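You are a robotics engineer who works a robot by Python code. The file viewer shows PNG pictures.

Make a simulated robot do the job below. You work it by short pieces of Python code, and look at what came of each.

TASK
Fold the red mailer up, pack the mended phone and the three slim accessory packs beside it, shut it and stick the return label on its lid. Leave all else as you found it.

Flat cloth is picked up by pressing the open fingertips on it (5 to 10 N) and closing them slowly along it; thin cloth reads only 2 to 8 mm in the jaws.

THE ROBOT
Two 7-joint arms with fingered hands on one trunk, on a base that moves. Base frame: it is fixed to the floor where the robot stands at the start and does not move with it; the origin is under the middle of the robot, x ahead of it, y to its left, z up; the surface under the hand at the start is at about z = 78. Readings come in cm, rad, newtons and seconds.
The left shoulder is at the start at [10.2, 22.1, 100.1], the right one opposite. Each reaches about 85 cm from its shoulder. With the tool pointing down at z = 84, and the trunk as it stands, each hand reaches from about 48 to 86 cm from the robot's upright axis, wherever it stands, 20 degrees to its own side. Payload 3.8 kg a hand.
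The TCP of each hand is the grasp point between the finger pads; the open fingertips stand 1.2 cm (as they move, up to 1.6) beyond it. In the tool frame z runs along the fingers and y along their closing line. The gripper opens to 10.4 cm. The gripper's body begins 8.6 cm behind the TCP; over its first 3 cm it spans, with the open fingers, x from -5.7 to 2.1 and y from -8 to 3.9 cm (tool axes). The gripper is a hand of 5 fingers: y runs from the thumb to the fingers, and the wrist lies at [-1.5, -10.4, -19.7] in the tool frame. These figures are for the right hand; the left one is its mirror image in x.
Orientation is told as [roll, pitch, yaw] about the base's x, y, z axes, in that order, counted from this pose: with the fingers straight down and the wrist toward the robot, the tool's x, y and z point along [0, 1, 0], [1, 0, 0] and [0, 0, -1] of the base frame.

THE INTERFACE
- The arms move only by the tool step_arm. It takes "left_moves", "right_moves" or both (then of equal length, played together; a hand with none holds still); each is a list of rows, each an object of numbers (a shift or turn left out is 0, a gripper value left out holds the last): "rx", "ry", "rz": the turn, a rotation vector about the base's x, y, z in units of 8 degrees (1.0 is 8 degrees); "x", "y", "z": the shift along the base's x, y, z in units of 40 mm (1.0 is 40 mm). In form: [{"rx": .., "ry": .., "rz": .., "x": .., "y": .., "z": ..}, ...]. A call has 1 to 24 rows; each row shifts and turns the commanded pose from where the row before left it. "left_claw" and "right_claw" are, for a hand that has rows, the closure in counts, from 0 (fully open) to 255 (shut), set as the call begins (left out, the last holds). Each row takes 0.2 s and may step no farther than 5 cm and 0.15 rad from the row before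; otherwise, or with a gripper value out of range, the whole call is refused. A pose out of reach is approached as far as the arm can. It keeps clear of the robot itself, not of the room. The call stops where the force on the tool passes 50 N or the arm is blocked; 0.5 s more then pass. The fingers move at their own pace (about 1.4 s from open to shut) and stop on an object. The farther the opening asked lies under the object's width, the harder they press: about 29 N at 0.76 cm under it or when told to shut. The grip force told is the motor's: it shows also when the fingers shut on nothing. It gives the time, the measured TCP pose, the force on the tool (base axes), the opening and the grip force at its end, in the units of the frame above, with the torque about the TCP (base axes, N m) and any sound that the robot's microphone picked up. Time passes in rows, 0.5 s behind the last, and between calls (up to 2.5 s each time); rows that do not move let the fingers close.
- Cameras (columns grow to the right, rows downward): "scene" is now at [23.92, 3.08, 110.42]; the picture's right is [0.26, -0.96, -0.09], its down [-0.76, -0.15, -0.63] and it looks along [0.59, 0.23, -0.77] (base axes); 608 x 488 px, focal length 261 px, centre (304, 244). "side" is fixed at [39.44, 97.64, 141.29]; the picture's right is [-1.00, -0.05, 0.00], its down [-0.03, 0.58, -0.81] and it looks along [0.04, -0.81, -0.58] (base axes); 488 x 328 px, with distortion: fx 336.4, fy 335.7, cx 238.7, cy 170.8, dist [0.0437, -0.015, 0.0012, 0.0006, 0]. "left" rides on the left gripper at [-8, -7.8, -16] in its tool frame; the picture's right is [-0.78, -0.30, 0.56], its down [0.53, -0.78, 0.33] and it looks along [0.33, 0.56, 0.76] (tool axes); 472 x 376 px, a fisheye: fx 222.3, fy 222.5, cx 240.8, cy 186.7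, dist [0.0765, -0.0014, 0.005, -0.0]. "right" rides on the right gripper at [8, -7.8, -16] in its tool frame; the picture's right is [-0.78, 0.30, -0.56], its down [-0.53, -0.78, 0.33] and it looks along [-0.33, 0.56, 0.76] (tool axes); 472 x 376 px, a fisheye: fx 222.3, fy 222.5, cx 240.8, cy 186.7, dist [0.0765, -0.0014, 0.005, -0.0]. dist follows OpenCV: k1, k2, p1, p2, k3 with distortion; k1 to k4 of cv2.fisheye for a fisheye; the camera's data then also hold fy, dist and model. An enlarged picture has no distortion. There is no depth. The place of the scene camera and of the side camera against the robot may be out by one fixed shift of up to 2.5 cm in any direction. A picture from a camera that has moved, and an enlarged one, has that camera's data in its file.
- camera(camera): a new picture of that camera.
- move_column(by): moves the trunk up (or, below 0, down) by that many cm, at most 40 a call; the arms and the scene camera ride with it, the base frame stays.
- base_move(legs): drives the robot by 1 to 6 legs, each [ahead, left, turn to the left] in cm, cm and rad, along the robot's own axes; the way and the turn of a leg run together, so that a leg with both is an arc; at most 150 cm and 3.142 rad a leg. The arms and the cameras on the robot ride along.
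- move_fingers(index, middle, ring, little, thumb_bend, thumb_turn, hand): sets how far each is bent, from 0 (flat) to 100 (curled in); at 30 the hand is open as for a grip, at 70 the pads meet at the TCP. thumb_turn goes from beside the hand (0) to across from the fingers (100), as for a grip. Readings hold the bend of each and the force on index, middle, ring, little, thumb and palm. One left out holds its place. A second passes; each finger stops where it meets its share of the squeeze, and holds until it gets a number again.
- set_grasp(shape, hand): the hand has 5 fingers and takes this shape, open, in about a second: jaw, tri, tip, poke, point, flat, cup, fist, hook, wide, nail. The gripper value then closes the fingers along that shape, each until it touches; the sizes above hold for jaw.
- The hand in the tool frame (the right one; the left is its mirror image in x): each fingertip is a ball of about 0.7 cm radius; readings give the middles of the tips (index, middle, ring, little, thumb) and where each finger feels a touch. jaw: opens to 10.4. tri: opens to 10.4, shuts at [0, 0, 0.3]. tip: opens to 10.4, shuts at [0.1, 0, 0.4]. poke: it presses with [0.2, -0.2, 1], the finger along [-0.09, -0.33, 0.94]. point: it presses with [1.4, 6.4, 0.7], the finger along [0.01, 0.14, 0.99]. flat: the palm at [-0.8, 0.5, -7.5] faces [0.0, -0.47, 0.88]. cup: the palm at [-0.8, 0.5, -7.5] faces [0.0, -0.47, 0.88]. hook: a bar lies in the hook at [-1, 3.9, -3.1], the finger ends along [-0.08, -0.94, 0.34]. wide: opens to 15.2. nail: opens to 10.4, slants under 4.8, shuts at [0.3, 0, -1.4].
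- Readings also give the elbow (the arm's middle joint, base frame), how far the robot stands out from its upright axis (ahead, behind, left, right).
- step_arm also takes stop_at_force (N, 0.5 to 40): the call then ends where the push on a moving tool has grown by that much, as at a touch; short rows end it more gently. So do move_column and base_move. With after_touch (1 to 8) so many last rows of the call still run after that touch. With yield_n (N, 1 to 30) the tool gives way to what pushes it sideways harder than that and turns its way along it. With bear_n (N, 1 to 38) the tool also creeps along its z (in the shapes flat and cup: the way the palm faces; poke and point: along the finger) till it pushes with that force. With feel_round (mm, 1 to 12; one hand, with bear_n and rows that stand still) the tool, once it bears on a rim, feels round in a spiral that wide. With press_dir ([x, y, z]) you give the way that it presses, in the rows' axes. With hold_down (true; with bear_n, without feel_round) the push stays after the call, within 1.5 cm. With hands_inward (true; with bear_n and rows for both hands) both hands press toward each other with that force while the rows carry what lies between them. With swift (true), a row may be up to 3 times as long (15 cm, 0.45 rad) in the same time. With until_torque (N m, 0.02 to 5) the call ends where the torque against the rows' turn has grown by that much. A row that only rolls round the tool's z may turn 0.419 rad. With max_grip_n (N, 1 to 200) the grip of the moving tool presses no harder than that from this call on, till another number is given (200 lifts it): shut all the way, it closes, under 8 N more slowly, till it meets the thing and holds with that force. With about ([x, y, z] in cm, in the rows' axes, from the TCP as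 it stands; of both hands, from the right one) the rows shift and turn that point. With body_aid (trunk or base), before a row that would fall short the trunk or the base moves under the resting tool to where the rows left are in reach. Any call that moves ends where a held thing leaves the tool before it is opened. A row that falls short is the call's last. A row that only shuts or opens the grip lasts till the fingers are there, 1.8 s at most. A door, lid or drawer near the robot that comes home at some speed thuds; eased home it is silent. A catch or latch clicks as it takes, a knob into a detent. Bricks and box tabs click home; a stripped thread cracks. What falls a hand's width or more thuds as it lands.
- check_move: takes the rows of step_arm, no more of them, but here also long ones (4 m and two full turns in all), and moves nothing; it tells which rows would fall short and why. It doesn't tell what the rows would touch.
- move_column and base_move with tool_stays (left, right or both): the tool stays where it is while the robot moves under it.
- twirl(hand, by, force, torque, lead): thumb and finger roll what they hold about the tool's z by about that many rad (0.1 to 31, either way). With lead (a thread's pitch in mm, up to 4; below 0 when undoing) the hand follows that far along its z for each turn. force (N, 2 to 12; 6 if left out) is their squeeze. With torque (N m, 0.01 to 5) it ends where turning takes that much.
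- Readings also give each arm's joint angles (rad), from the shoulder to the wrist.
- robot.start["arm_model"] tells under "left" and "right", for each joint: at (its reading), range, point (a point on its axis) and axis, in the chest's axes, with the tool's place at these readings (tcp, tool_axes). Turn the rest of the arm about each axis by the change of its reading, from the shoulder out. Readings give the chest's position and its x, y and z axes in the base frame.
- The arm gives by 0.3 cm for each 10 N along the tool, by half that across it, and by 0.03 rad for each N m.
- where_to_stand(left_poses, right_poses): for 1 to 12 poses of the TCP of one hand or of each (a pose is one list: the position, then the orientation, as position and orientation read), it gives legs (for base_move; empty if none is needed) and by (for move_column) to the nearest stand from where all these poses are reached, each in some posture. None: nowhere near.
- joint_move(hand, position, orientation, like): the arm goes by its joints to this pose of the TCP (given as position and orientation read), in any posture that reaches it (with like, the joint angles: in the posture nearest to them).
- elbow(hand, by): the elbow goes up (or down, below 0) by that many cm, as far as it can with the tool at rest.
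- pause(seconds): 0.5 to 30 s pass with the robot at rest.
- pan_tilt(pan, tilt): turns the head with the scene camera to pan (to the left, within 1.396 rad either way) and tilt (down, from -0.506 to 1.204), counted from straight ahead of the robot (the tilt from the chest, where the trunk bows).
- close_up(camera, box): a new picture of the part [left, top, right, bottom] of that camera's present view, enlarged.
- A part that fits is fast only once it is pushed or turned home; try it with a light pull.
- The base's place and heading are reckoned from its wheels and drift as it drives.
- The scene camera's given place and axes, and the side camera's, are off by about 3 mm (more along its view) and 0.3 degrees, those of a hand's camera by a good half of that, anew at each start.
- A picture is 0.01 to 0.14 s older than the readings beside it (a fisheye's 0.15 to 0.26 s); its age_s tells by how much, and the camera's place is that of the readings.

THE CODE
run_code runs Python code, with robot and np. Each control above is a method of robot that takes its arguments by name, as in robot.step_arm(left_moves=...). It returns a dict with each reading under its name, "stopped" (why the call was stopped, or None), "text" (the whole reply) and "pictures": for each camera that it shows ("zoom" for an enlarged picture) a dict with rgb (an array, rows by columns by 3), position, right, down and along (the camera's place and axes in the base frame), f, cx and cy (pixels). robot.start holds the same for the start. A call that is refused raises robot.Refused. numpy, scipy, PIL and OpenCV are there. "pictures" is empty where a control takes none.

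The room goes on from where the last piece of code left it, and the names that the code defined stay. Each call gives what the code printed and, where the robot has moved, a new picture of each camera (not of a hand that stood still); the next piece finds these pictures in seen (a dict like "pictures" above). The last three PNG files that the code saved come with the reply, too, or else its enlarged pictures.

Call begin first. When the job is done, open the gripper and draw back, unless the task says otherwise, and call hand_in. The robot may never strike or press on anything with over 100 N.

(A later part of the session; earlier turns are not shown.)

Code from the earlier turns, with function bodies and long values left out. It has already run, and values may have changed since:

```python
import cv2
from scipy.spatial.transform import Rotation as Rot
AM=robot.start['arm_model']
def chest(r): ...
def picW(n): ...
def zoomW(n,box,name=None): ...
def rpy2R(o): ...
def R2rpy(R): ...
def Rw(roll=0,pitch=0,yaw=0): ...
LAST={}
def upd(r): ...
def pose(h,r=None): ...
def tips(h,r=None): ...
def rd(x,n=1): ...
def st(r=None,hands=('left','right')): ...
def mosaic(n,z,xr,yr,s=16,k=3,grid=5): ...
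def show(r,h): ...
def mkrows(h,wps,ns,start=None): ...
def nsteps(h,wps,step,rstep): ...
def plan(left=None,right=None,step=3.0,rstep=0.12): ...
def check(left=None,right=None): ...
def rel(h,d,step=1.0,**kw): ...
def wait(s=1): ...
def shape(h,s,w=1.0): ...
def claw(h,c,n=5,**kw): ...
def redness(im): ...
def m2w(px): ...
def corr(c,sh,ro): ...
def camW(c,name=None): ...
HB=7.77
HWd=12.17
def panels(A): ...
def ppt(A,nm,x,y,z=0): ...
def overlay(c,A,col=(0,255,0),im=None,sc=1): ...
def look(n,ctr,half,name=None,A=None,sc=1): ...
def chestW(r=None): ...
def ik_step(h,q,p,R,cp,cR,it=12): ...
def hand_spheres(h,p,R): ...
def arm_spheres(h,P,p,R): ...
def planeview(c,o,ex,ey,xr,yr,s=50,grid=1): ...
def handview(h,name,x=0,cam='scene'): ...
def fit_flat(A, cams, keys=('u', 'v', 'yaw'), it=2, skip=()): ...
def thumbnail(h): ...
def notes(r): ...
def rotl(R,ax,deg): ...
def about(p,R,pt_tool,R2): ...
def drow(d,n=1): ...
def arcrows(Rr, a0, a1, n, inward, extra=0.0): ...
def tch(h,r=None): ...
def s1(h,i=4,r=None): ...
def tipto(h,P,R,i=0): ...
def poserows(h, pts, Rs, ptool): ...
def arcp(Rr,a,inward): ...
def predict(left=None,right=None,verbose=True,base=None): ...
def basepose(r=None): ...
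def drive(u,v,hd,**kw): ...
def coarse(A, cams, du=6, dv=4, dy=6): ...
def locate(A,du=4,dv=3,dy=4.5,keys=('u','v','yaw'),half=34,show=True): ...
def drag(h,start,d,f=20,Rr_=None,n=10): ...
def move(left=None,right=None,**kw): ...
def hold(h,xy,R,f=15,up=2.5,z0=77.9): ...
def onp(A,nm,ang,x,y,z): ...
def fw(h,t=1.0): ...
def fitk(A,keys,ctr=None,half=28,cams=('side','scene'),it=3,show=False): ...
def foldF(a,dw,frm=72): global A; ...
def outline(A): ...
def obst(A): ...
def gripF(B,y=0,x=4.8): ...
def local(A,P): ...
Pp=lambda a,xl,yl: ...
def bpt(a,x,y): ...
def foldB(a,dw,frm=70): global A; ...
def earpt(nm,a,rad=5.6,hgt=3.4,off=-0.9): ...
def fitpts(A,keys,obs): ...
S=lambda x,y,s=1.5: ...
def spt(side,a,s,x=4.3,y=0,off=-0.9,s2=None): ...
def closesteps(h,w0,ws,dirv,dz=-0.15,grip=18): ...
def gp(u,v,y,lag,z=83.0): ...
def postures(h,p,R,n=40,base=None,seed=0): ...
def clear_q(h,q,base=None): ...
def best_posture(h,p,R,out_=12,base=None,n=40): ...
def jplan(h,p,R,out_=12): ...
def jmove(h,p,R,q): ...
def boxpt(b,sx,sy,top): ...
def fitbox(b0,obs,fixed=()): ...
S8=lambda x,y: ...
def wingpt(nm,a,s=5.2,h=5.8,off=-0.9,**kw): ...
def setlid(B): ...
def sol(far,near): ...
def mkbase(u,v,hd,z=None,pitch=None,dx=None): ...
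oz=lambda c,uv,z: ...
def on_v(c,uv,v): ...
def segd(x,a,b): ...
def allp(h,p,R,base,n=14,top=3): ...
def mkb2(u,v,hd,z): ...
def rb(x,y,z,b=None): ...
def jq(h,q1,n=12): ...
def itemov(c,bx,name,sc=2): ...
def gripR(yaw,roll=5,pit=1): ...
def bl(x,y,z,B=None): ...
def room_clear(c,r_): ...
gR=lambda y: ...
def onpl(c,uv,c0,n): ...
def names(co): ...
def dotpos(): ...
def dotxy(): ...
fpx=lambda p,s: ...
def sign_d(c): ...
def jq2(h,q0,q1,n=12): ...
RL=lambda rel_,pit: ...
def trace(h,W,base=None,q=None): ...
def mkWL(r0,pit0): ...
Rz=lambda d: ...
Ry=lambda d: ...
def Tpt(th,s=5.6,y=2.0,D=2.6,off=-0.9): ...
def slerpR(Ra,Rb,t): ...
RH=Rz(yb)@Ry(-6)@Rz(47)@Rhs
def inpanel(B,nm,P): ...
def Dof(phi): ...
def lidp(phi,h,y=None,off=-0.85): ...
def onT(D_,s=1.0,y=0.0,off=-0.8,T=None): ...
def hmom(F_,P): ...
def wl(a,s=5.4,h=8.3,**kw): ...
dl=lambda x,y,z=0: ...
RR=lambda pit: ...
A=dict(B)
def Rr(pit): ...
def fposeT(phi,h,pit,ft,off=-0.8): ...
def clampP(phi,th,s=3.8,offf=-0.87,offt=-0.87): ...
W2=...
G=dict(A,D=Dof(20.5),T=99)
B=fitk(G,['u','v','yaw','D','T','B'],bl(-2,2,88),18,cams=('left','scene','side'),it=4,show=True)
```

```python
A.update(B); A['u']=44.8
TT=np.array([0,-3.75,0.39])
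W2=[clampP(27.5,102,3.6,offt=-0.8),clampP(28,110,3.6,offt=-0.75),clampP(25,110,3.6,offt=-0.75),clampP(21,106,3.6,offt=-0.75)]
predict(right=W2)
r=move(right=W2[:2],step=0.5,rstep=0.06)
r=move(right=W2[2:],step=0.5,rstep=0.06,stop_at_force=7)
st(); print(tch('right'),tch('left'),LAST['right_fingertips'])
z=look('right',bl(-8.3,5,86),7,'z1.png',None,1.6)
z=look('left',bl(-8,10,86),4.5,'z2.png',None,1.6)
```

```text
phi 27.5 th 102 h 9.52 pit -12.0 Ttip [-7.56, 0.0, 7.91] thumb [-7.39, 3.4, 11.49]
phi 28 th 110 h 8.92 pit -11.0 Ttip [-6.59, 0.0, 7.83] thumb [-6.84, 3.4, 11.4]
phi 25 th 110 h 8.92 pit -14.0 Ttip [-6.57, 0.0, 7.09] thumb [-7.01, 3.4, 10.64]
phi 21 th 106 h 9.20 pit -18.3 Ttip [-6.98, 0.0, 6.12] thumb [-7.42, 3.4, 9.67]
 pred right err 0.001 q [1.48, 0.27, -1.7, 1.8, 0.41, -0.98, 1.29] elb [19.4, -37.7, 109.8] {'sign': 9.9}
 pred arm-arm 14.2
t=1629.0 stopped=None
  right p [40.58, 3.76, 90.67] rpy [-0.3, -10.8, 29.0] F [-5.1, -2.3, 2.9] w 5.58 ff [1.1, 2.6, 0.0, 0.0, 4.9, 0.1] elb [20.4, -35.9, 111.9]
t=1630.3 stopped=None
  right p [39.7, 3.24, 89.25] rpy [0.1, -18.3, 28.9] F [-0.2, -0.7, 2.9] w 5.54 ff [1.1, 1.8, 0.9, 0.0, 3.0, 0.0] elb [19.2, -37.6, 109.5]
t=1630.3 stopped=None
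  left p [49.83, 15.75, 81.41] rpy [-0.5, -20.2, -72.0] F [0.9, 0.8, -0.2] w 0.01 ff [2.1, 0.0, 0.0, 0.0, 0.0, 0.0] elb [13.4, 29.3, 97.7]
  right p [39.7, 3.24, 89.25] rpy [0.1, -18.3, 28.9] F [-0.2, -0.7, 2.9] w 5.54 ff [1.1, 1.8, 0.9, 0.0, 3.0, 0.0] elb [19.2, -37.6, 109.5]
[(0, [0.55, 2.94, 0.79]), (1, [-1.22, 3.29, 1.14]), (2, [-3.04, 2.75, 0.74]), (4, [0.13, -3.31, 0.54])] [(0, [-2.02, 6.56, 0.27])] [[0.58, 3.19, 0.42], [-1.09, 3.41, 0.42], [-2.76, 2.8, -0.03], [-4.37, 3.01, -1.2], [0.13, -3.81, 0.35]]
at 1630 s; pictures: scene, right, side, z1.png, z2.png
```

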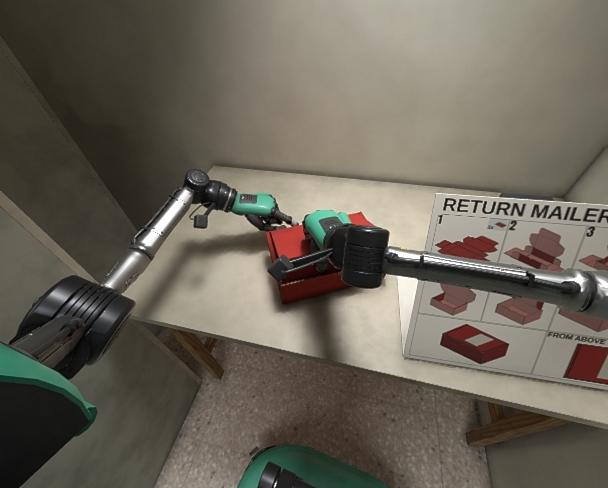

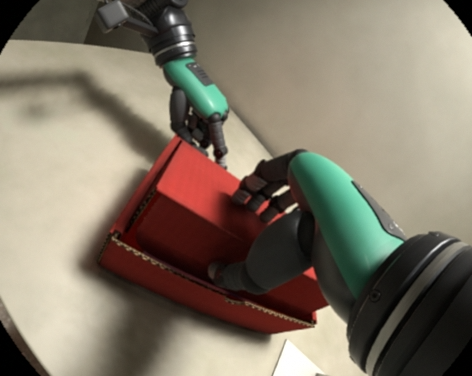

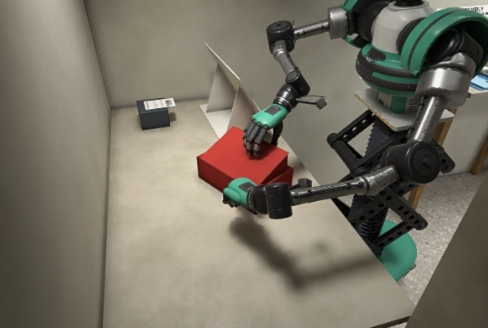

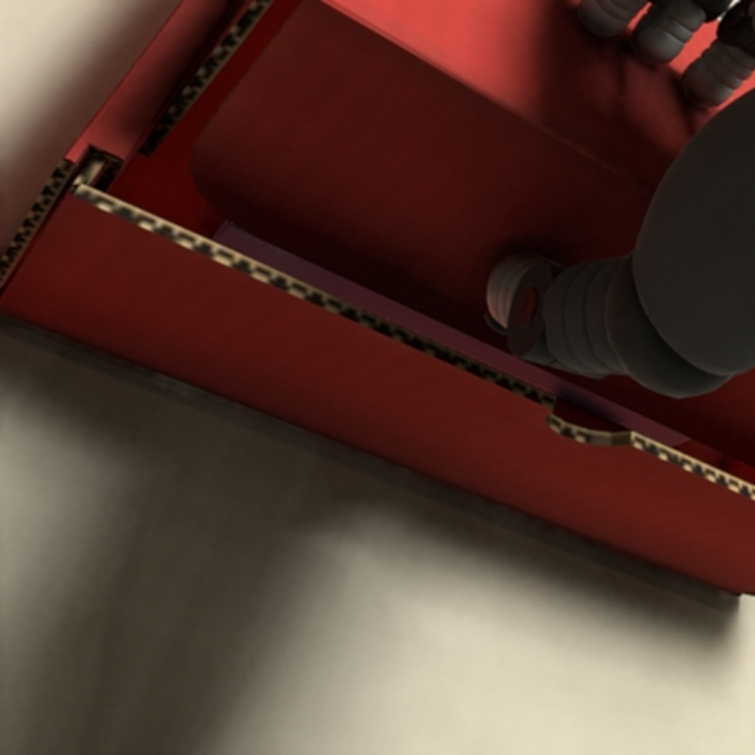

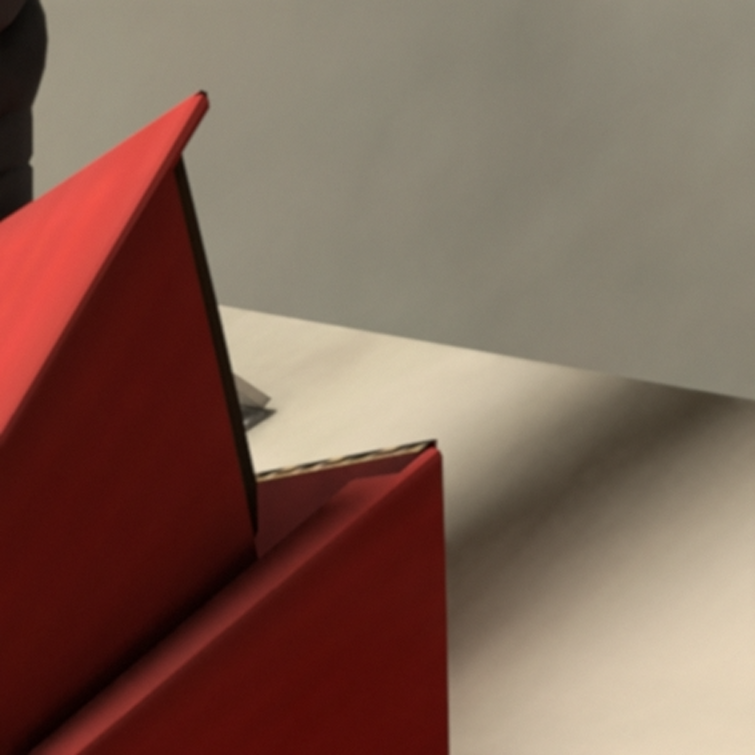

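```python
ft=[0,3.44,0.41]
W=[fposeT(19.5,9.8,-8,ft),fposeT(17,10.8,6,ft)]
r=move(right=W,step=0.8,rstep=0.1)
if r['stopped']: r=move(right=W[-1],step=0.8,rstep=0.1)
W=[fposeT(12,11.3,8,ft),fposeT(6,11.8,10,ft),fposeT(1.5,12,10,ft)]
r=move(right=W,step=0.5,rstep=0.06,stop_at_force=8)
st(); print(tch('right'),tch('left'),LAST['right_fingertips'])
print([rd(local(A,t),2) for t in tips('right')])
z=look('right',bl(-8.3,5,86),9,'z1.png',None,1.6)
z=look('left',bl(-4,10,85),8,'z2.png',None,1.6)
```

```text
t=1632.0 stopped=stopped in row 5 (right hand): the held thing left the tool; the commanded pose is now the measured one
  right p [38.34, 2.68, 90.36] rpy [-0.1, -0.1, 29.3] F [0.4, -0.4, 0.9] w 5.55 ff [0.1, 0.1, 0.1, 0.0, 0.0, 0.0] elb [20.6, -34.9, 112.9]
t=1632.8 stopped=None
  right p [38.07, 2.65, 90.73] rpy [0.2, 6.0, 28.7] F [0.2, 0.7, 0.7] w 5.57 ff [0.1, 0.6, 0.0, 0.0, 0.1, 0.0] elb [20.8, -34.2, 113.4]
t=1634.9 stopped=None
  right p [36.5, 1.41, 88.38] rpy [-0.1, 10.0, 29.2] F [-0.5, -0.6, 2.1] w 5.44 ff [0.0, 1.8, 0.0, 0.0, 0.1, 0.1] elb [20.9, -34.2, 112.4]
t=1634.9 stopped=None
  left p [49.77, 15.57, 81.33] rpy [-0.4, -20.1, -72.4] F [-0.4, -0.4, -0.4] w 9.61 ff [0.0, 0.2, 0.0, 0.0, 0.0, 0.0] elb [13.4, 29.3, 97.7]
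  right p [36.5, 1.41, 88.38] rpy [-0.1, 10.0, 29.2] F [-0.5, -0.6, 2.1] w 5.44 ff [0.0, 1.8, 0.0, 0.0, 0.1, 0.1] elb [20.9, -34.2, 112.4]
[(1, [-0.65, 3.47, 1.18])] [(0, [-2.02, 6.56, 0.27])] [[0.72, 3.32, 0.32], [-1.09, 3.49, 0.38], [-2.7, 3.56, 0.03], [-4.28, 3.72, -1.19], [-0.01, -3.56, 0.24]]
[[-4.46, 4.01, 9.24], [-4.3, 2.21, 9.15], [-4.16, 0.6, 9.49], [-3.79, -0.98, 10.66], [-11.22, 3.26, 10.51]]
at 1635 s; pictures: scene, right, left, side, z1.png, z2.png
```

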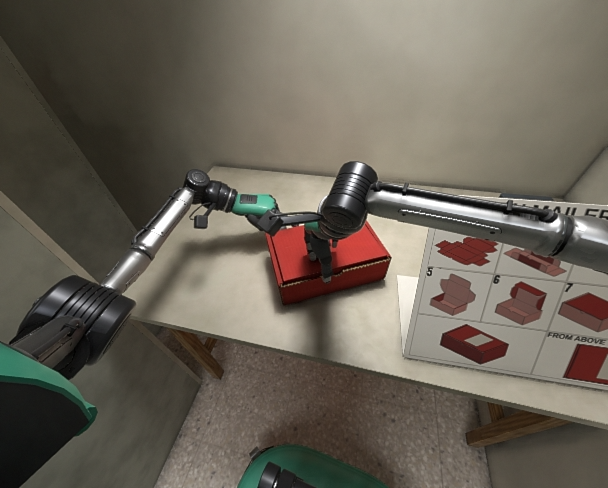

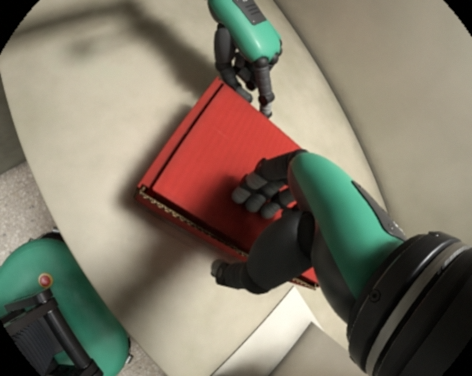

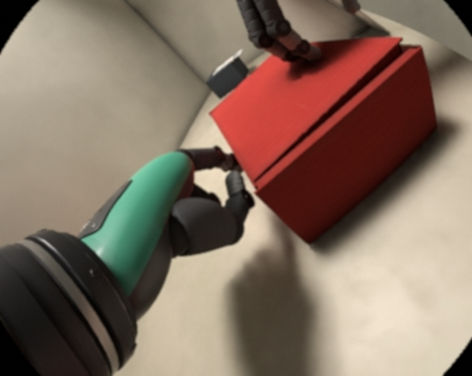

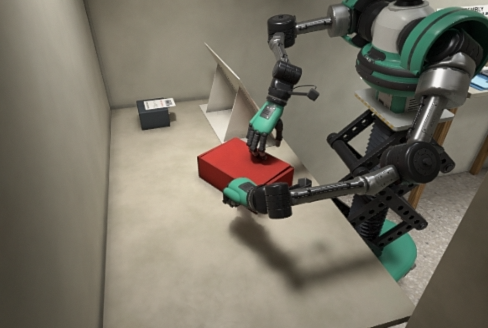

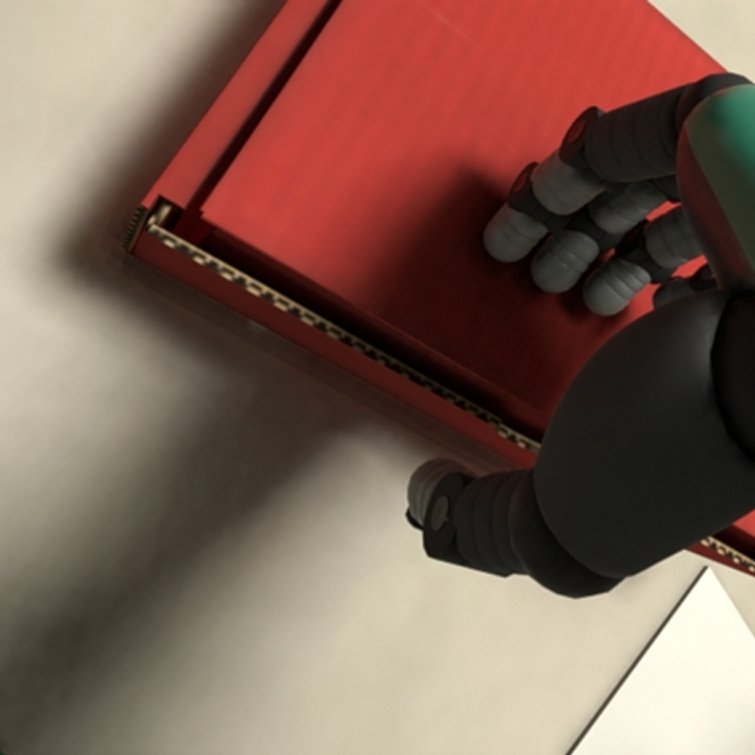

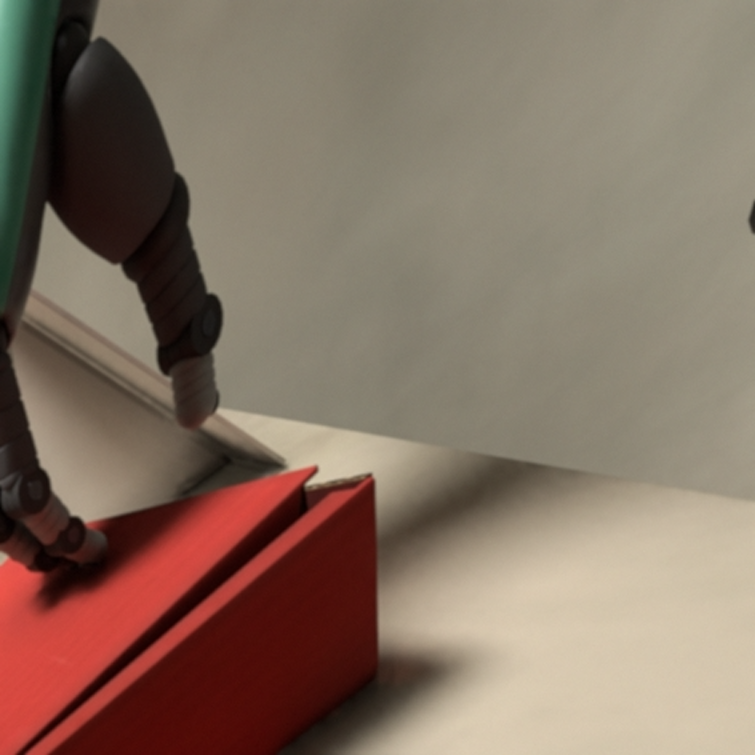

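```python
r=rel('right',[0,0,-1.6],0.15,stop_at_force=5)
print(r['text'][-400:])
print([rd(local(A,t),2) for t in tips('right')])
z=look('right',bl(-8.3,5,86),9,'z1.png',None,1.6)
z=look('left',bl(-4,10,85),8,'z2.png',None,1.6)
```

```text
t=1637.2 stopped=stopped in row 9 (right hand): the force on the tool changed by as much as was asked; the commanded pose now lies on the row's line, as far along as the tool got
  right p [36.63, 1.36, 87.46] rpy [0.1, 9.7, 29.3] F [-0.2, 0.4, 2.4] w 5.43 ff [1.6, 0.0, 0.0, 0.0, 0.1, 0.0] elb [20.7, -34.1, 111.9]
t x, y, heading: [-7.33, -10.13, 0.225]
stands out: [62.6, 34.8, 50.9, 31.1]
chest position: [-6.73, -10.1, 116.92]
chest axes: [[0.9674, 0.2218, -0.1226], [-0.2235, 0.9747, -0.0001], [0.1194, 0.0274, 0.9925]]
head pan, tilt: [0.351, 0.7]
stopped in row 9 (right hand): the force on the tool changed by as much as was asked; the commanded pose now lies on the row's line, as far along as the tool got
[[-4.3, 3.79, 8.26], [-4.2, 2.1, 8.25], [-4.07, 0.49, 8.58], [-3.7, -1.09, 9.75], [-11.13, 3.15, 9.57]]
at 1637 s; pictures: scene, right, side, z1.png, z2.png
```

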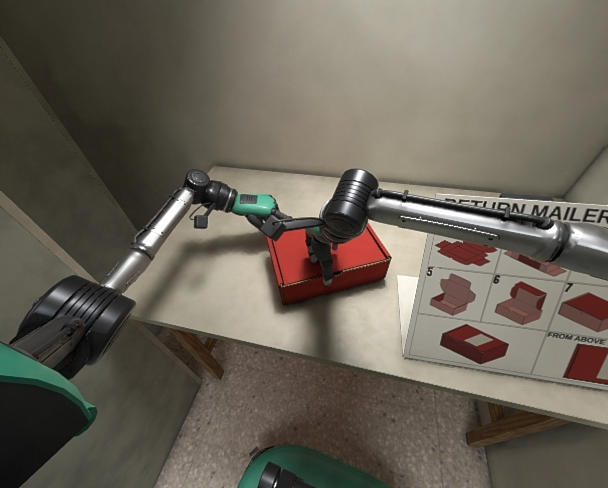

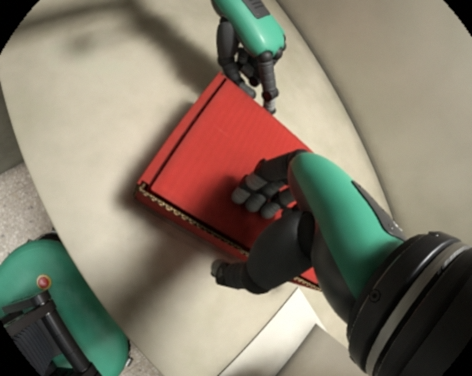

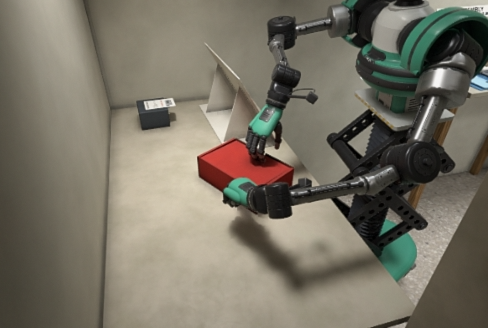

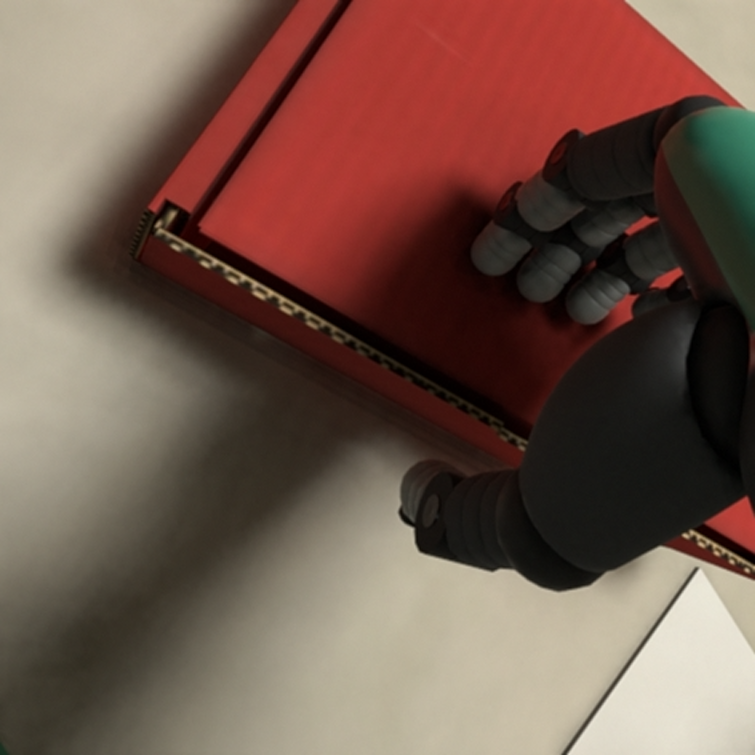

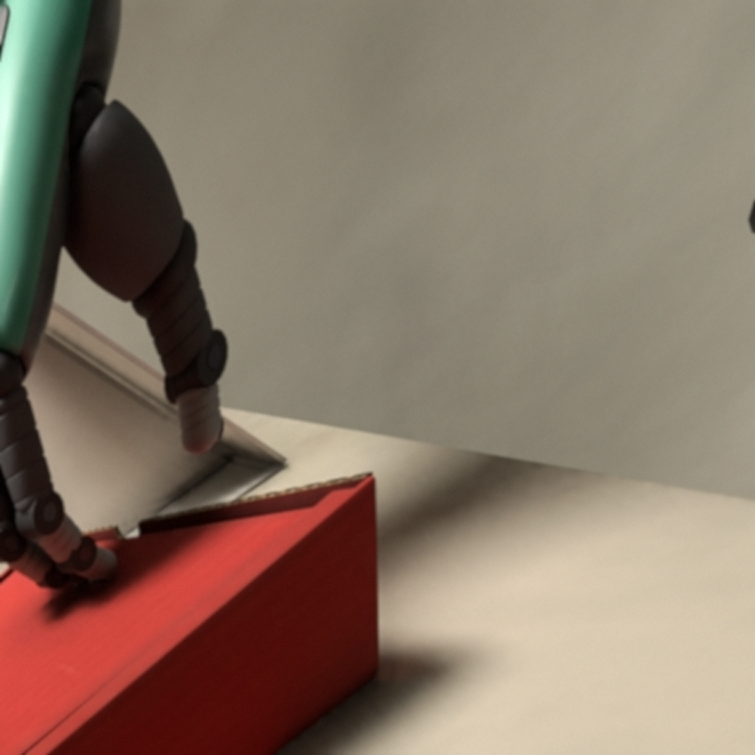

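```python
RK=pose('left')[1]
move(left=[tipto('left',bl(12.5,4,84),RK),tipto('left',bl(13,10,92),RK)],step=1.5)
wait(30); wait(15); st()
rel('right',[0,0,1.5],0.3); rel('right',[0,0,4],1.5)
G=dict(A,D=90,T=88,B=90)
B=fitk(G,['u','v','yaw','D'],bl(-2,2,85),18,cams=('left','scene','side'),it=4,show=True)
```

```text
t=1639.7 stopped=None
  left p [50.7, 23.58, 89.88] rpy [-0.4, -20.2, -72.3] F [0.4, 1.2, 0.8] w 9.61 ff [0.1, 0.0, 0.0, 0.0, 0.0, 0.0] elb [15.3, 31.8, 102.1]
t=1684.7 stopped=None
  left p [50.72, 23.53, 89.85] rpy [-0.4, -20.1, -72.4] F [-0.2, -0.6, -0.5] w 9.61 ff [0.0, 0.1, 0.1, 0.1, 0.1, 0.0] elb [15.3, 31.6, 102.2]
  right p [36.62, 1.33, 87.5] rpy [0.2, 10.1, 29.1] F [0.3, 0.1, 2.3] w 5.47 ff [2.1, 0.0, 0.0, 0.0, 0.0, 0.0] elb [20.5, -34.2, 111.9]
t=1686.0 stopped=None
  right p [36.67, 1.4, 88.78] rpy [0.2, 10.3, 29.1] F [-0.6, -0.1, -0.1] w 5.45 ff [0.0, 0.1, 0.0, 0.0, 0.1, 0.0] elb [20.7, -34.4, 112.2]
t=1687.0 stopped=None
  right p [36.65, 1.27, 92.91] rpy [0.1, 10.1, 29.2] F [0.6, 0.4, 0.5] w 5.45 ff [0.0, 0.0, 0.1, 0.1, 0.1, 0.1] elb [20.7, -34.4, 114.2]
fit 700 rms 2.02 {'u': 44.59, 'v': 2.28, 'yaw': 29.58, 'D': 88.43}
at 1687 s; pictures: scene, right, left, side, z1.png, z2.png, z3.png
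```

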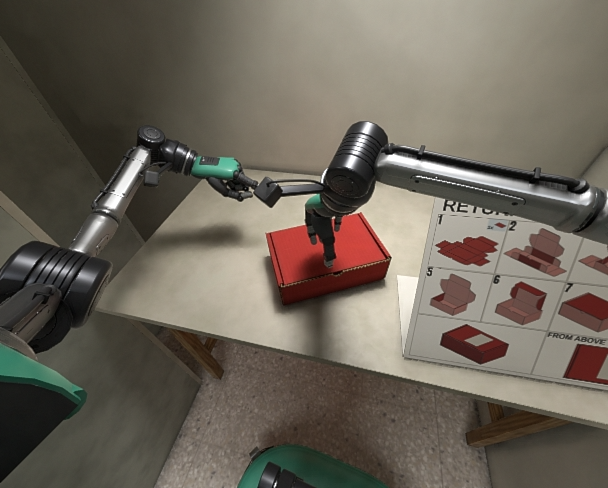

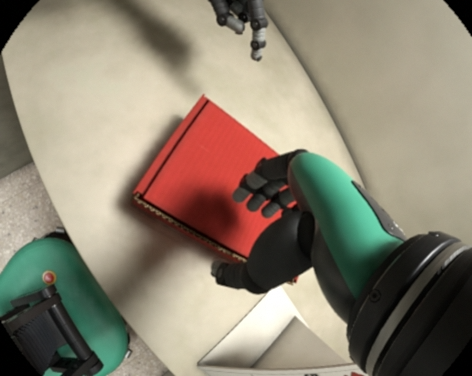

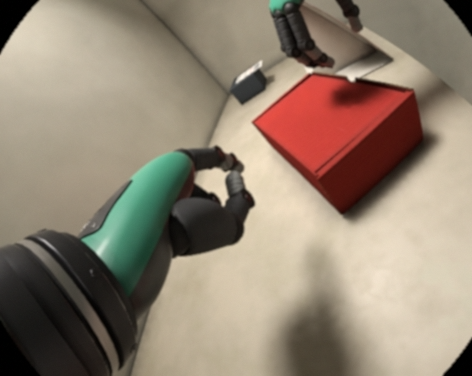

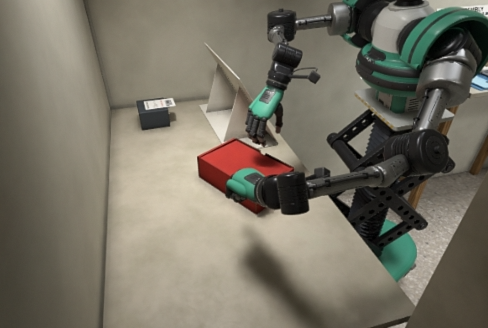

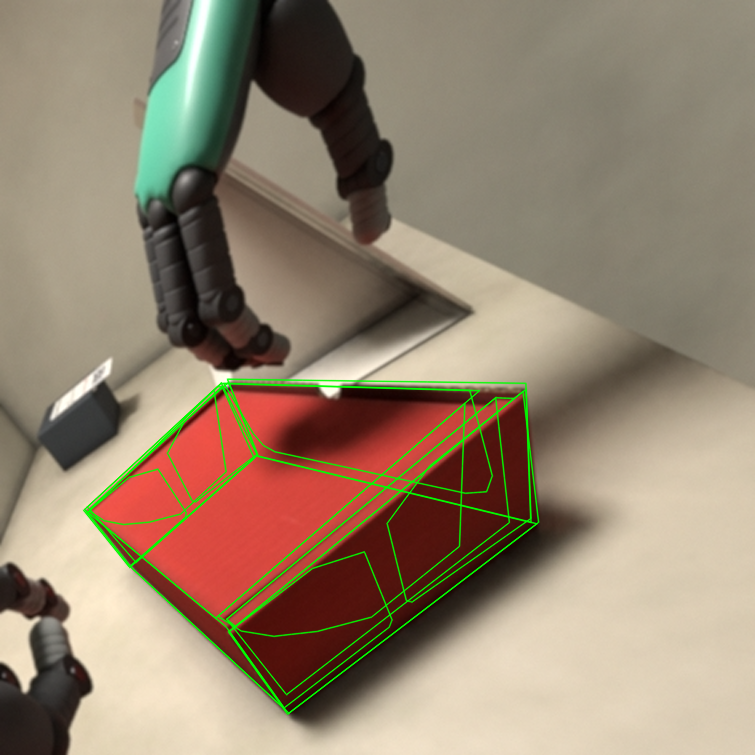

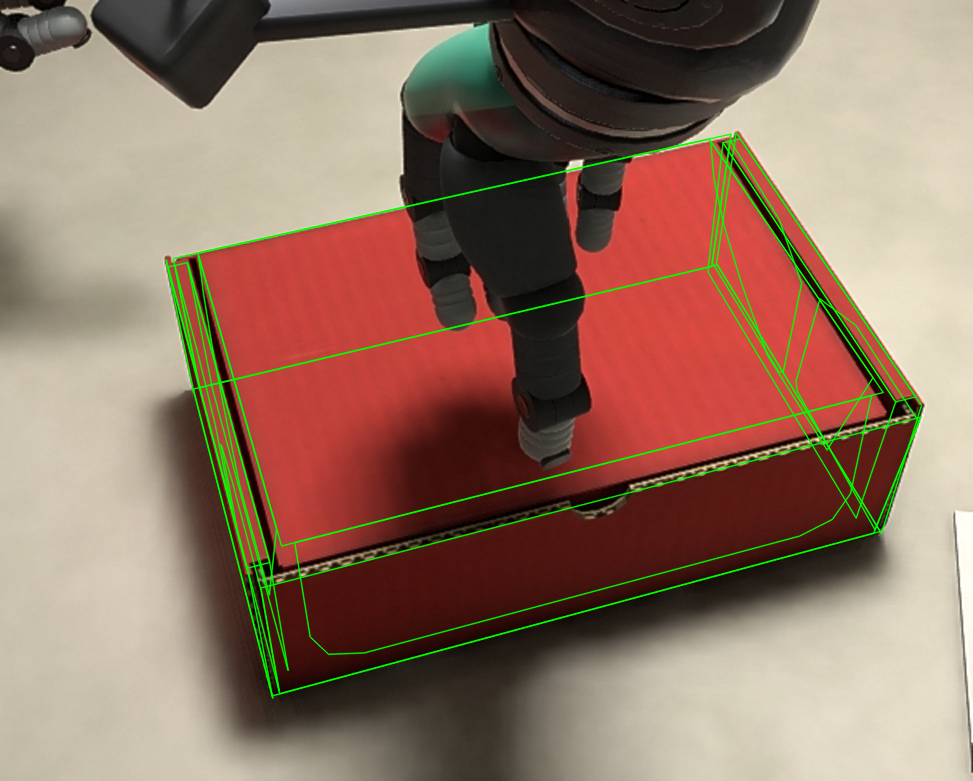

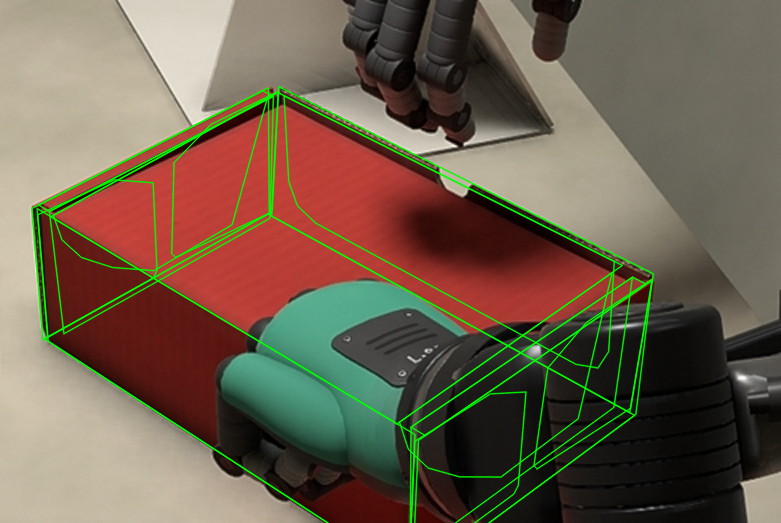

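```python
A.update(u=44.6,v=2.28,yaw=29.3,D=92,B=90,T=86,F=87)
print(RH)
upd(robot.pan_tilt(pan=-0.6,tilt=0.75))
z=look('scene',[31,-42,84],13,'z1.png',None,1.5)
z=look('side',[65,-46,84],12,'z2.png',None,1.5)
```

```text
[[-0.09039633  0.97145205  0.2193386 ]
 [-0.05248527 -0.22458124  0.97304089]
 [ 0.9945219   0.07644728  0.07128824]]
at 1689 s; pictures: scene, side, z1.png, z2.png
```

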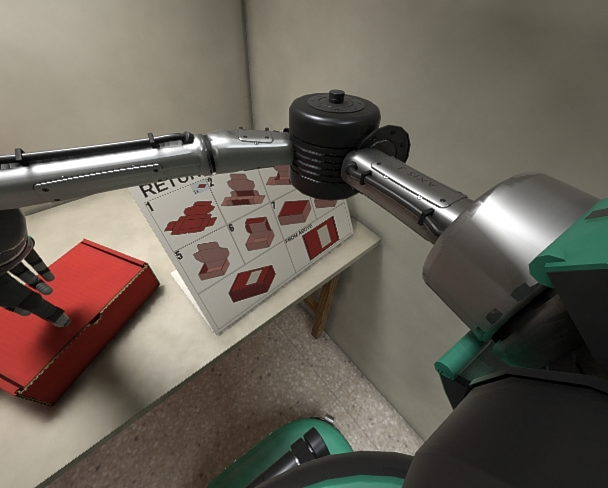

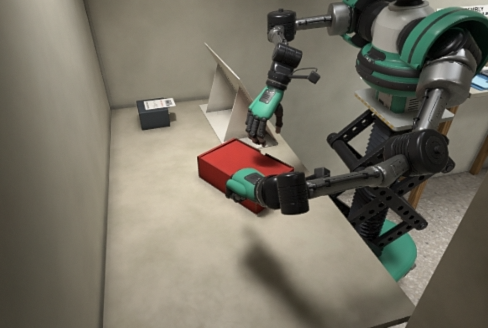

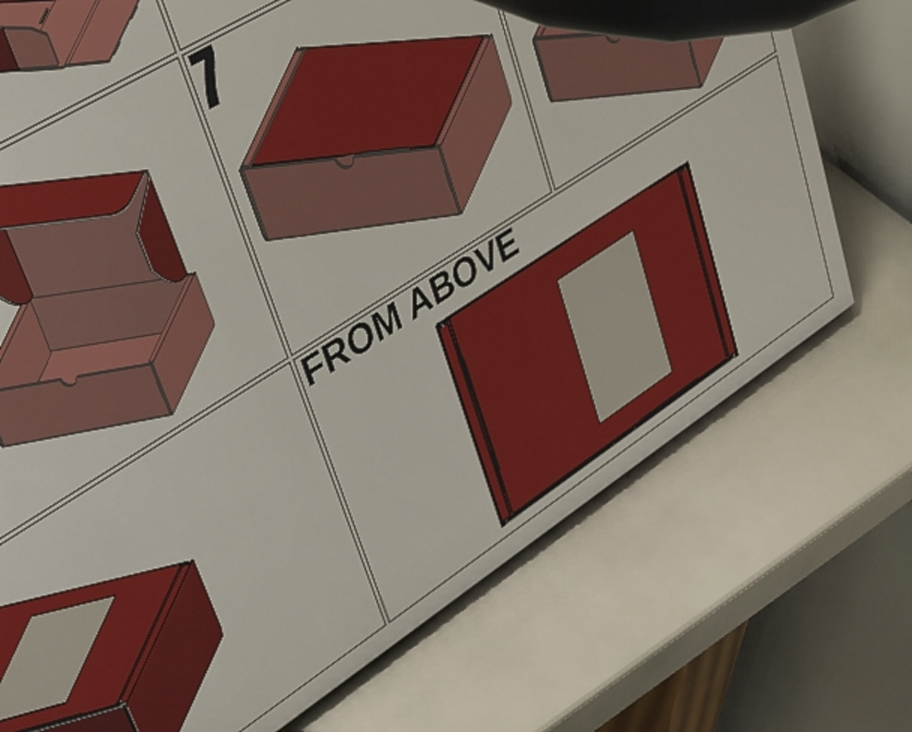

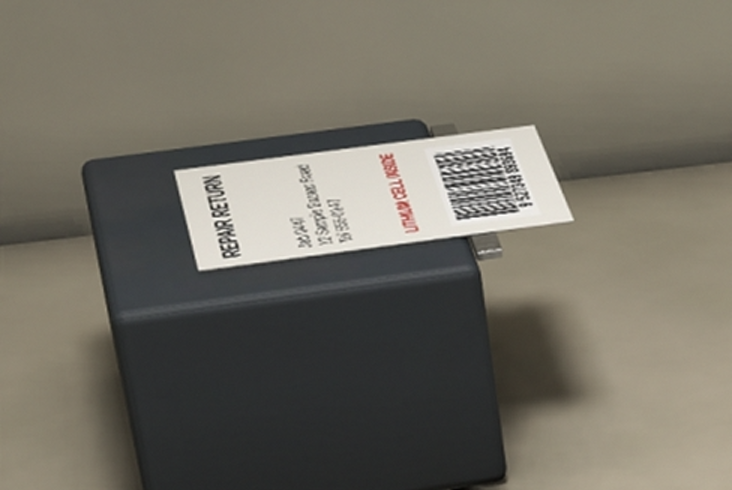

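```python
Hm=cv2.getPerspectiveTransform(np.float32([(437,323),(688,163),(738,355),(503,526)]),np.float32([(8.1,12.3),(8.1,-12.3),(-8.1,-12.3),(-8.1,12.3)]))
lc=cv2.perspectiveTransform(np.float32([[(557,280),(633,231),(671,370),(600,423)]]),Hm)[0]; print(lc,lc.mean(0),HB,HWd)
print(AM['left']['range'],AM['right']['range'])
def RP(psi,al=0,be=0):
    # palm-up pinch: z horizontal at heading psi, y down
    z=np.array([np.cos(np.radians(psi)),np.sin(np.radians(psi)),0]); y=np.array([0,0,-1.]); return np.c_[np.cross(y,z),y,z]
setlid(A)
PL=np.array([60.0,-45.2,85.45])
for b in [(-1.3,-16.5,-30,103),(-1.3,-16.5,-30,112),(-1.3,-16.5,-30,120),(-1.3,-22,-20,112),(-1.3,-22,-40,112)]:
    for psi in (-85,-70,-55):
        print(b,psi); allp('left',PL,RP(psi),mkbase(*b),n=10,top=2)
```

```text
[[ 5.883309   1.926867 ]
 [ 5.8558235 -5.7052636]
 [-5.6769223 -5.6701794]
 [-5.835433   1.8673518]] [ 0.05669415 -1.8953061 ] 7.77 12.17
[[-1.15192, 2.96706], [-0.40143, 2.56563], [-2.56563, 2.56563], [0.03491, 2.51327], [-2.86234, 2.86234], [-2.00713, 2.00713], [-3.00197, 3.00197]] [[-1.15192, 2.96706], [-0.40143, 2.56563], [-2.56563, 2.56563], [0.03491, 2.51327], [-2.86234, 2.86234], [-2.00713, 2.00713], [-3.00197, 3.00197]]
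(-1.3, -16.5, -30, 103) -85
    [2.17, 0.8, -2.12, 1.68, 2.16, -0.32, 2.65] [46.3, 3.6, 106.8] {'table': 3.7, 'sign': 7.0, 'prn': 1.4}
    [2.46, 0.58, -2.56, 1.68, 0.31, 0.22, -1.53] [44.8, -0.8, 113.7] {'table': 3.6, 'sign': 4.9, 'prn': 1.4}
(-1.3, -16.5, -30, 103) -70
    [2.08, 0.82, -1.98, 1.83, 1.1, -0.43, -2.48] [46.5, 4.0, 105.0] {'table': 3.6, 'sign': 4.8, 'prn': 1.3}
    [2.3, 0.73, -2.26, 1.83, 1.03, -0.29, -2.24] [45.9, 2.2, 109.6] {'table': 3.7, 'sign': 3.6, 'prn': 1.3}
(-1.3, -16.5, -30, 103) -55
    [1.98, 0.77, -1.85, 1.9, 0.72, -0.74, -1.99] [47.0, 2.2, 103.2] {'table': 3.7, 'sign': 1.5, 'prn': 1.9}
    [2.47, 0.5, -2.45, 1.9, 0.58, -0.47, -1.38] [44.3, -3.1, 114.8] {'table': 3.6, 'sign': -0.1, 'prn': 1.9}
(-1.3, -16.5, -30, 112) -85
    [1.47, 0.72, -1.6, 1.4, 1.88, -0.46, 2.54] [43.2, 3.1, 104.5] {'table': 3.7, 'sign': 5.9, 'prn': 1.4}
    [1.86, 0.62, -2.19, 1.4, -0.35, 0.25, -1.17] [44.2, 0.1, 112.0] {'table': 3.7, 'sign': 4.7, 'prn': 1.4}
(-1.3, -16.5, -30, 112) -70
    [1.24, 0.72, -1.31, 1.57, 1.01, -0.56, -2.92] [41.7, 3.9, 100.1] {'table': 3.7, 'sign': 4.0, 'prn': 1.3, 'lid': 6.6, 'tray': 6.1}
    [1.91, 0.6, -2.24, 1.57, 0.67, -0.16, -1.99] [44.2, -0.3, 113.3] {'table': 3.7, 'sign': 2.3, 'prn': 1.3}
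(-1.3, -16.5, -30, 112) -55
    [1.71, 0.63, -1.95, 1.64, 0.5, -0.57, -1.84] [44.1, 0.1, 109.0] {'table': 3.6, 'sign': 0.6, 'prn': 1.9}
    [1.75, 0.62, -2.0, 1.64, 0.49, -0.55, -1.79] [44.2, -0.2, 109.8] {'table': 3.6, 'sign': 0.5, 'prn': 1.9}
(-1.3, -16.5, -30, 120) -85
    [1.59, 0.37, -2.36, 0.99, 0.43, 0.38, -1.84] [40.5, -5.1, 115.8] {'table': 3.7, 'sign': 2.0, 'prn': 1.4}
    [1.15, 0.5, -1.42, 0.99, -1.1, 0.51, -1.0] [38.5, -0.6, 107.1] {'table': 3.7, 'sign': 2.0, 'prn': 1.4}
(-1.3, -16.5, -30, 120) -70
    [1.57, 0.44, -2.22, 1.21, -0.5, -0.03, -0.85] [40.8, -3.3, 115.7] {'table': 3.7, 'sign': 0.8, 'prn': 1.3}
    [1.58, 0.44, -2.24, 1.21, 2.46, 0.03, 2.48] [40.8, -3.4, 115.8] {'table': 3.7, 'sign': 0.8, 'prn': 1.3}
(-1.3, -16.5, -30, 120) -55
    [1.15, 0.52, -1.53, 1.31, 0.46, -0.49, -2.22] [38.5, -0.2, 106.9] {'table': 3.7, 'sign': -1.1, 'prn': 1.9}
    [1.74, 0.23, -2.55, 1.31, -0.07, -0.35, -0.77] [39.7, -8.8, 120.0] {'table': 3.7, 'sign': -1.4, 'prn': 1.9}
(-1.3, -22, -20, 112) -85
    [1.48, 0.6, -1.61, 1.33, 2.02, -0.53, 2.35] [39.9, 1.4, 104.2] {'table': 3.7, 'sign': 4.0, 'prn': 1.4}
    [1.65, 0.57, -1.86, 1.33, -0.81, 0.43, -0.95] [40.7, 0.6, 107.6] {'table': 3.7, 'sign': 3.3, 'prn': 1.4}
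(-1.3, -22, -20, 112) -70
    [1.64, 0.61, -1.86, 1.52, 1.3, -0.3, -2.91] [40.6, 1.5, 107.5] {'table': 3.7, 'sign': 1.7, 'prn': 1.3}
    [1.95, 0.45, -2.31, 1.52, 0.68, -0.04, -1.96] [41.0, -2.4, 114.6] {'table': 3.7, 'sign': 0.8, 'prn': 1.3}
(-1.3, -22, -20, 112) -55
    [1.4, 0.59, -1.56, 1.62, 0.63, -0.63, -2.33] [39.4, 1.4, 102.2] {'table': 3.6, 'sign': 0.1, 'prn': 1.9}
    [1.76, 0.52, -2.02, 1.62, 0.54, -0.46, -1.87] [41.1, -0.9, 110.1] {'table': 3.6, 'sign': -1.2, 'prn': 1.9}
(-1.3, -22, -40, 112) -85
    [2.11, 1.02, -2.49, 1.7, -0.02, 0.19, -1.56] [45.6, -1.2, 114.9] {'table': 3.7, 'sign': 5.3, 'prn': 1.4}
    [2.11, 1.02, -2.49, 1.7, -0.03, 0.19, -1.55] [45.6, -1.2, 114.9] {'table': 3.6, 'sign': 5.3, 'prn': 1.4}
(-1.3, -22, -40, 112) -70
    [0.92, 1.14, -1.04, 1.86, 0.99, -0.52, -2.88] [42.1, 3.8, 101.6] {'table': 3.6, 'sign': 3.9, 'prn': 1.3, 'tray': 7.6}
    [1.62, 1.18, -1.86, 1.86, 0.86, -0.32, -2.51] [44.5, 2.3, 108.6] {'table': 3.6, 'sign': 3.1, 'prn': 1.3}
(-1.3, -22, -40, 112) -55
    [1.39, 1.13, -1.6, 1.95, 0.43, -0.65, -2.01] [44.4, 1.4, 105.7] {'table': 3.6, 'sign': 1.2, 'prn': 1.9}
    [1.65, 1.11, -1.9, 1.95, 0.38, -0.61, -1.85] [45.2, 0.4, 108.6] {'table': 3.7, 'sign': 1.1, 'prn': 1.9}
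at 1689 s; pictures: none, as the robot has not moved
```

```python
for n in ('qa','qb','qpark'):
    print(n,globals().get(n))
print(LAST['left_joint angles'],LAST['right_joint angles'],basepose(),chestW()[0])
def tiltL(R,al,yaw):  # label far end down by al
    ax=np.array([-np.sin(np.radians(yaw)),np.cos(np.radians(yaw)),0]); return Rot.from_rotvec(ax*np.radians(al)).as_matrix()@R
Pp=bl(-4.0,0.0,90.3); Rp=tiltL(RP(-70+A['yaw']),24,A['yaw'])
for b in [(-24,-8,-3,112),(-18,-8,-3,112),(-18,-8,-3,117),(-14,-10,-10,117)]:
    print(b); allp('left',Pp,Rp,mkbase(*b),n=12,top=3)
    for yw in (60,90):
        print('  R',yw); allp('right',bl(4.5,-1.9,87.3),Rw(0,0,yw),mkbase(*b),n=10,top=2)
```

```text
qa (-0.05, 0.3, -0.45, 2.4, -0.1, -1.85, 0.4)
qb (0.55, 0.45, -0.7, 2.35, 0.4, -1.7, 0.5)
qpark (-0.8, 0.17, 0, 1.75, 0, -0.6, 0)
[0.86, 0.744, -0.178, 0.948, 1.655, -1.559, -1.379] [1.609, 0.161, -1.546, 1.599, 1.136, -1.269, 0.873] [-10.22865656  -7.1916886   -6.10844961] [ -9.46091536  -7.26567137 116.93      ]
(-24, -8, -3, 112)
    [0.79, -0.29, 0.35, 1.62, 0.36, -1.79, 2.59] [0.9, 5.4, 89.5] {'lid': 2.3}
    [0.83, -0.39, 0.47, 1.62, 0.23, -1.82, 2.49] [1.2, 2.8, 91.0] {'lid': 2.3}
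    [0.73, 0.24, -0.12, 1.62, 0.92, -1.49, 2.98] [0.5, 19.5, 88.4] {'lid': 2.3}
  R 60
    none
  R 90
    none
(-18, -8, -3, 112)
    [2.02, 1.02, -2.12, 1.89, -1.2, 0.4, 0.11] [7.6, 36.4, 114.3] {'lid': 2.3}
    [0.59, -0.25, 0.24, 1.89, 0.47, -1.85, 2.7] [2.4, 6.5, 86.2] {'lid': 2.3}
    [1.2, 1.05, -1.15, 1.89, 1.53, -0.77, -2.92] [5.4, 36.9, 103.3] {'lid': 2.3}
  R 60
    none
  R 90
    none
(-18, -8, -3, 117)
    [0.45, 0.07, 0.03, 1.75, 0.75, -1.55, 2.83] [-0.7, 15.2, 89.9] {'lid': 2.3}
    [0.48, -0.17, 0.21, 1.74, 0.54, -1.68, 2.66] [-0.4, 8.8, 90.5] {'lid': 2.3}
    [1.91, 0.89, -2.24, 1.74, 2.25, -0.27, 2.93] [8.3, 34.0, 119.1] {'lid': 2.3}
  R 60
    none
  R 90
    none
(-14, -10, -10, 117)
    [-0.8, 2.09, 0.37, 2.01, 2.75, -0.11, 2.46] [11.7, 33.1, 123.7] {'lid': 2.3}
    [0.39, -0.33, 0.5, 2.01, 0.43, -1.87, 2.49] [2.2, 1.3, 90.2] {'lid': 2.3}
    [0.25, 0.01, 0.28, 2.01, 0.74, -1.68, 2.78] [0.5, 11.0, 88.0] {'lid': 2.3}
  R 60
    none
  R 90
    none
at 1689 s; pictures: none, as the robot has not moved
```

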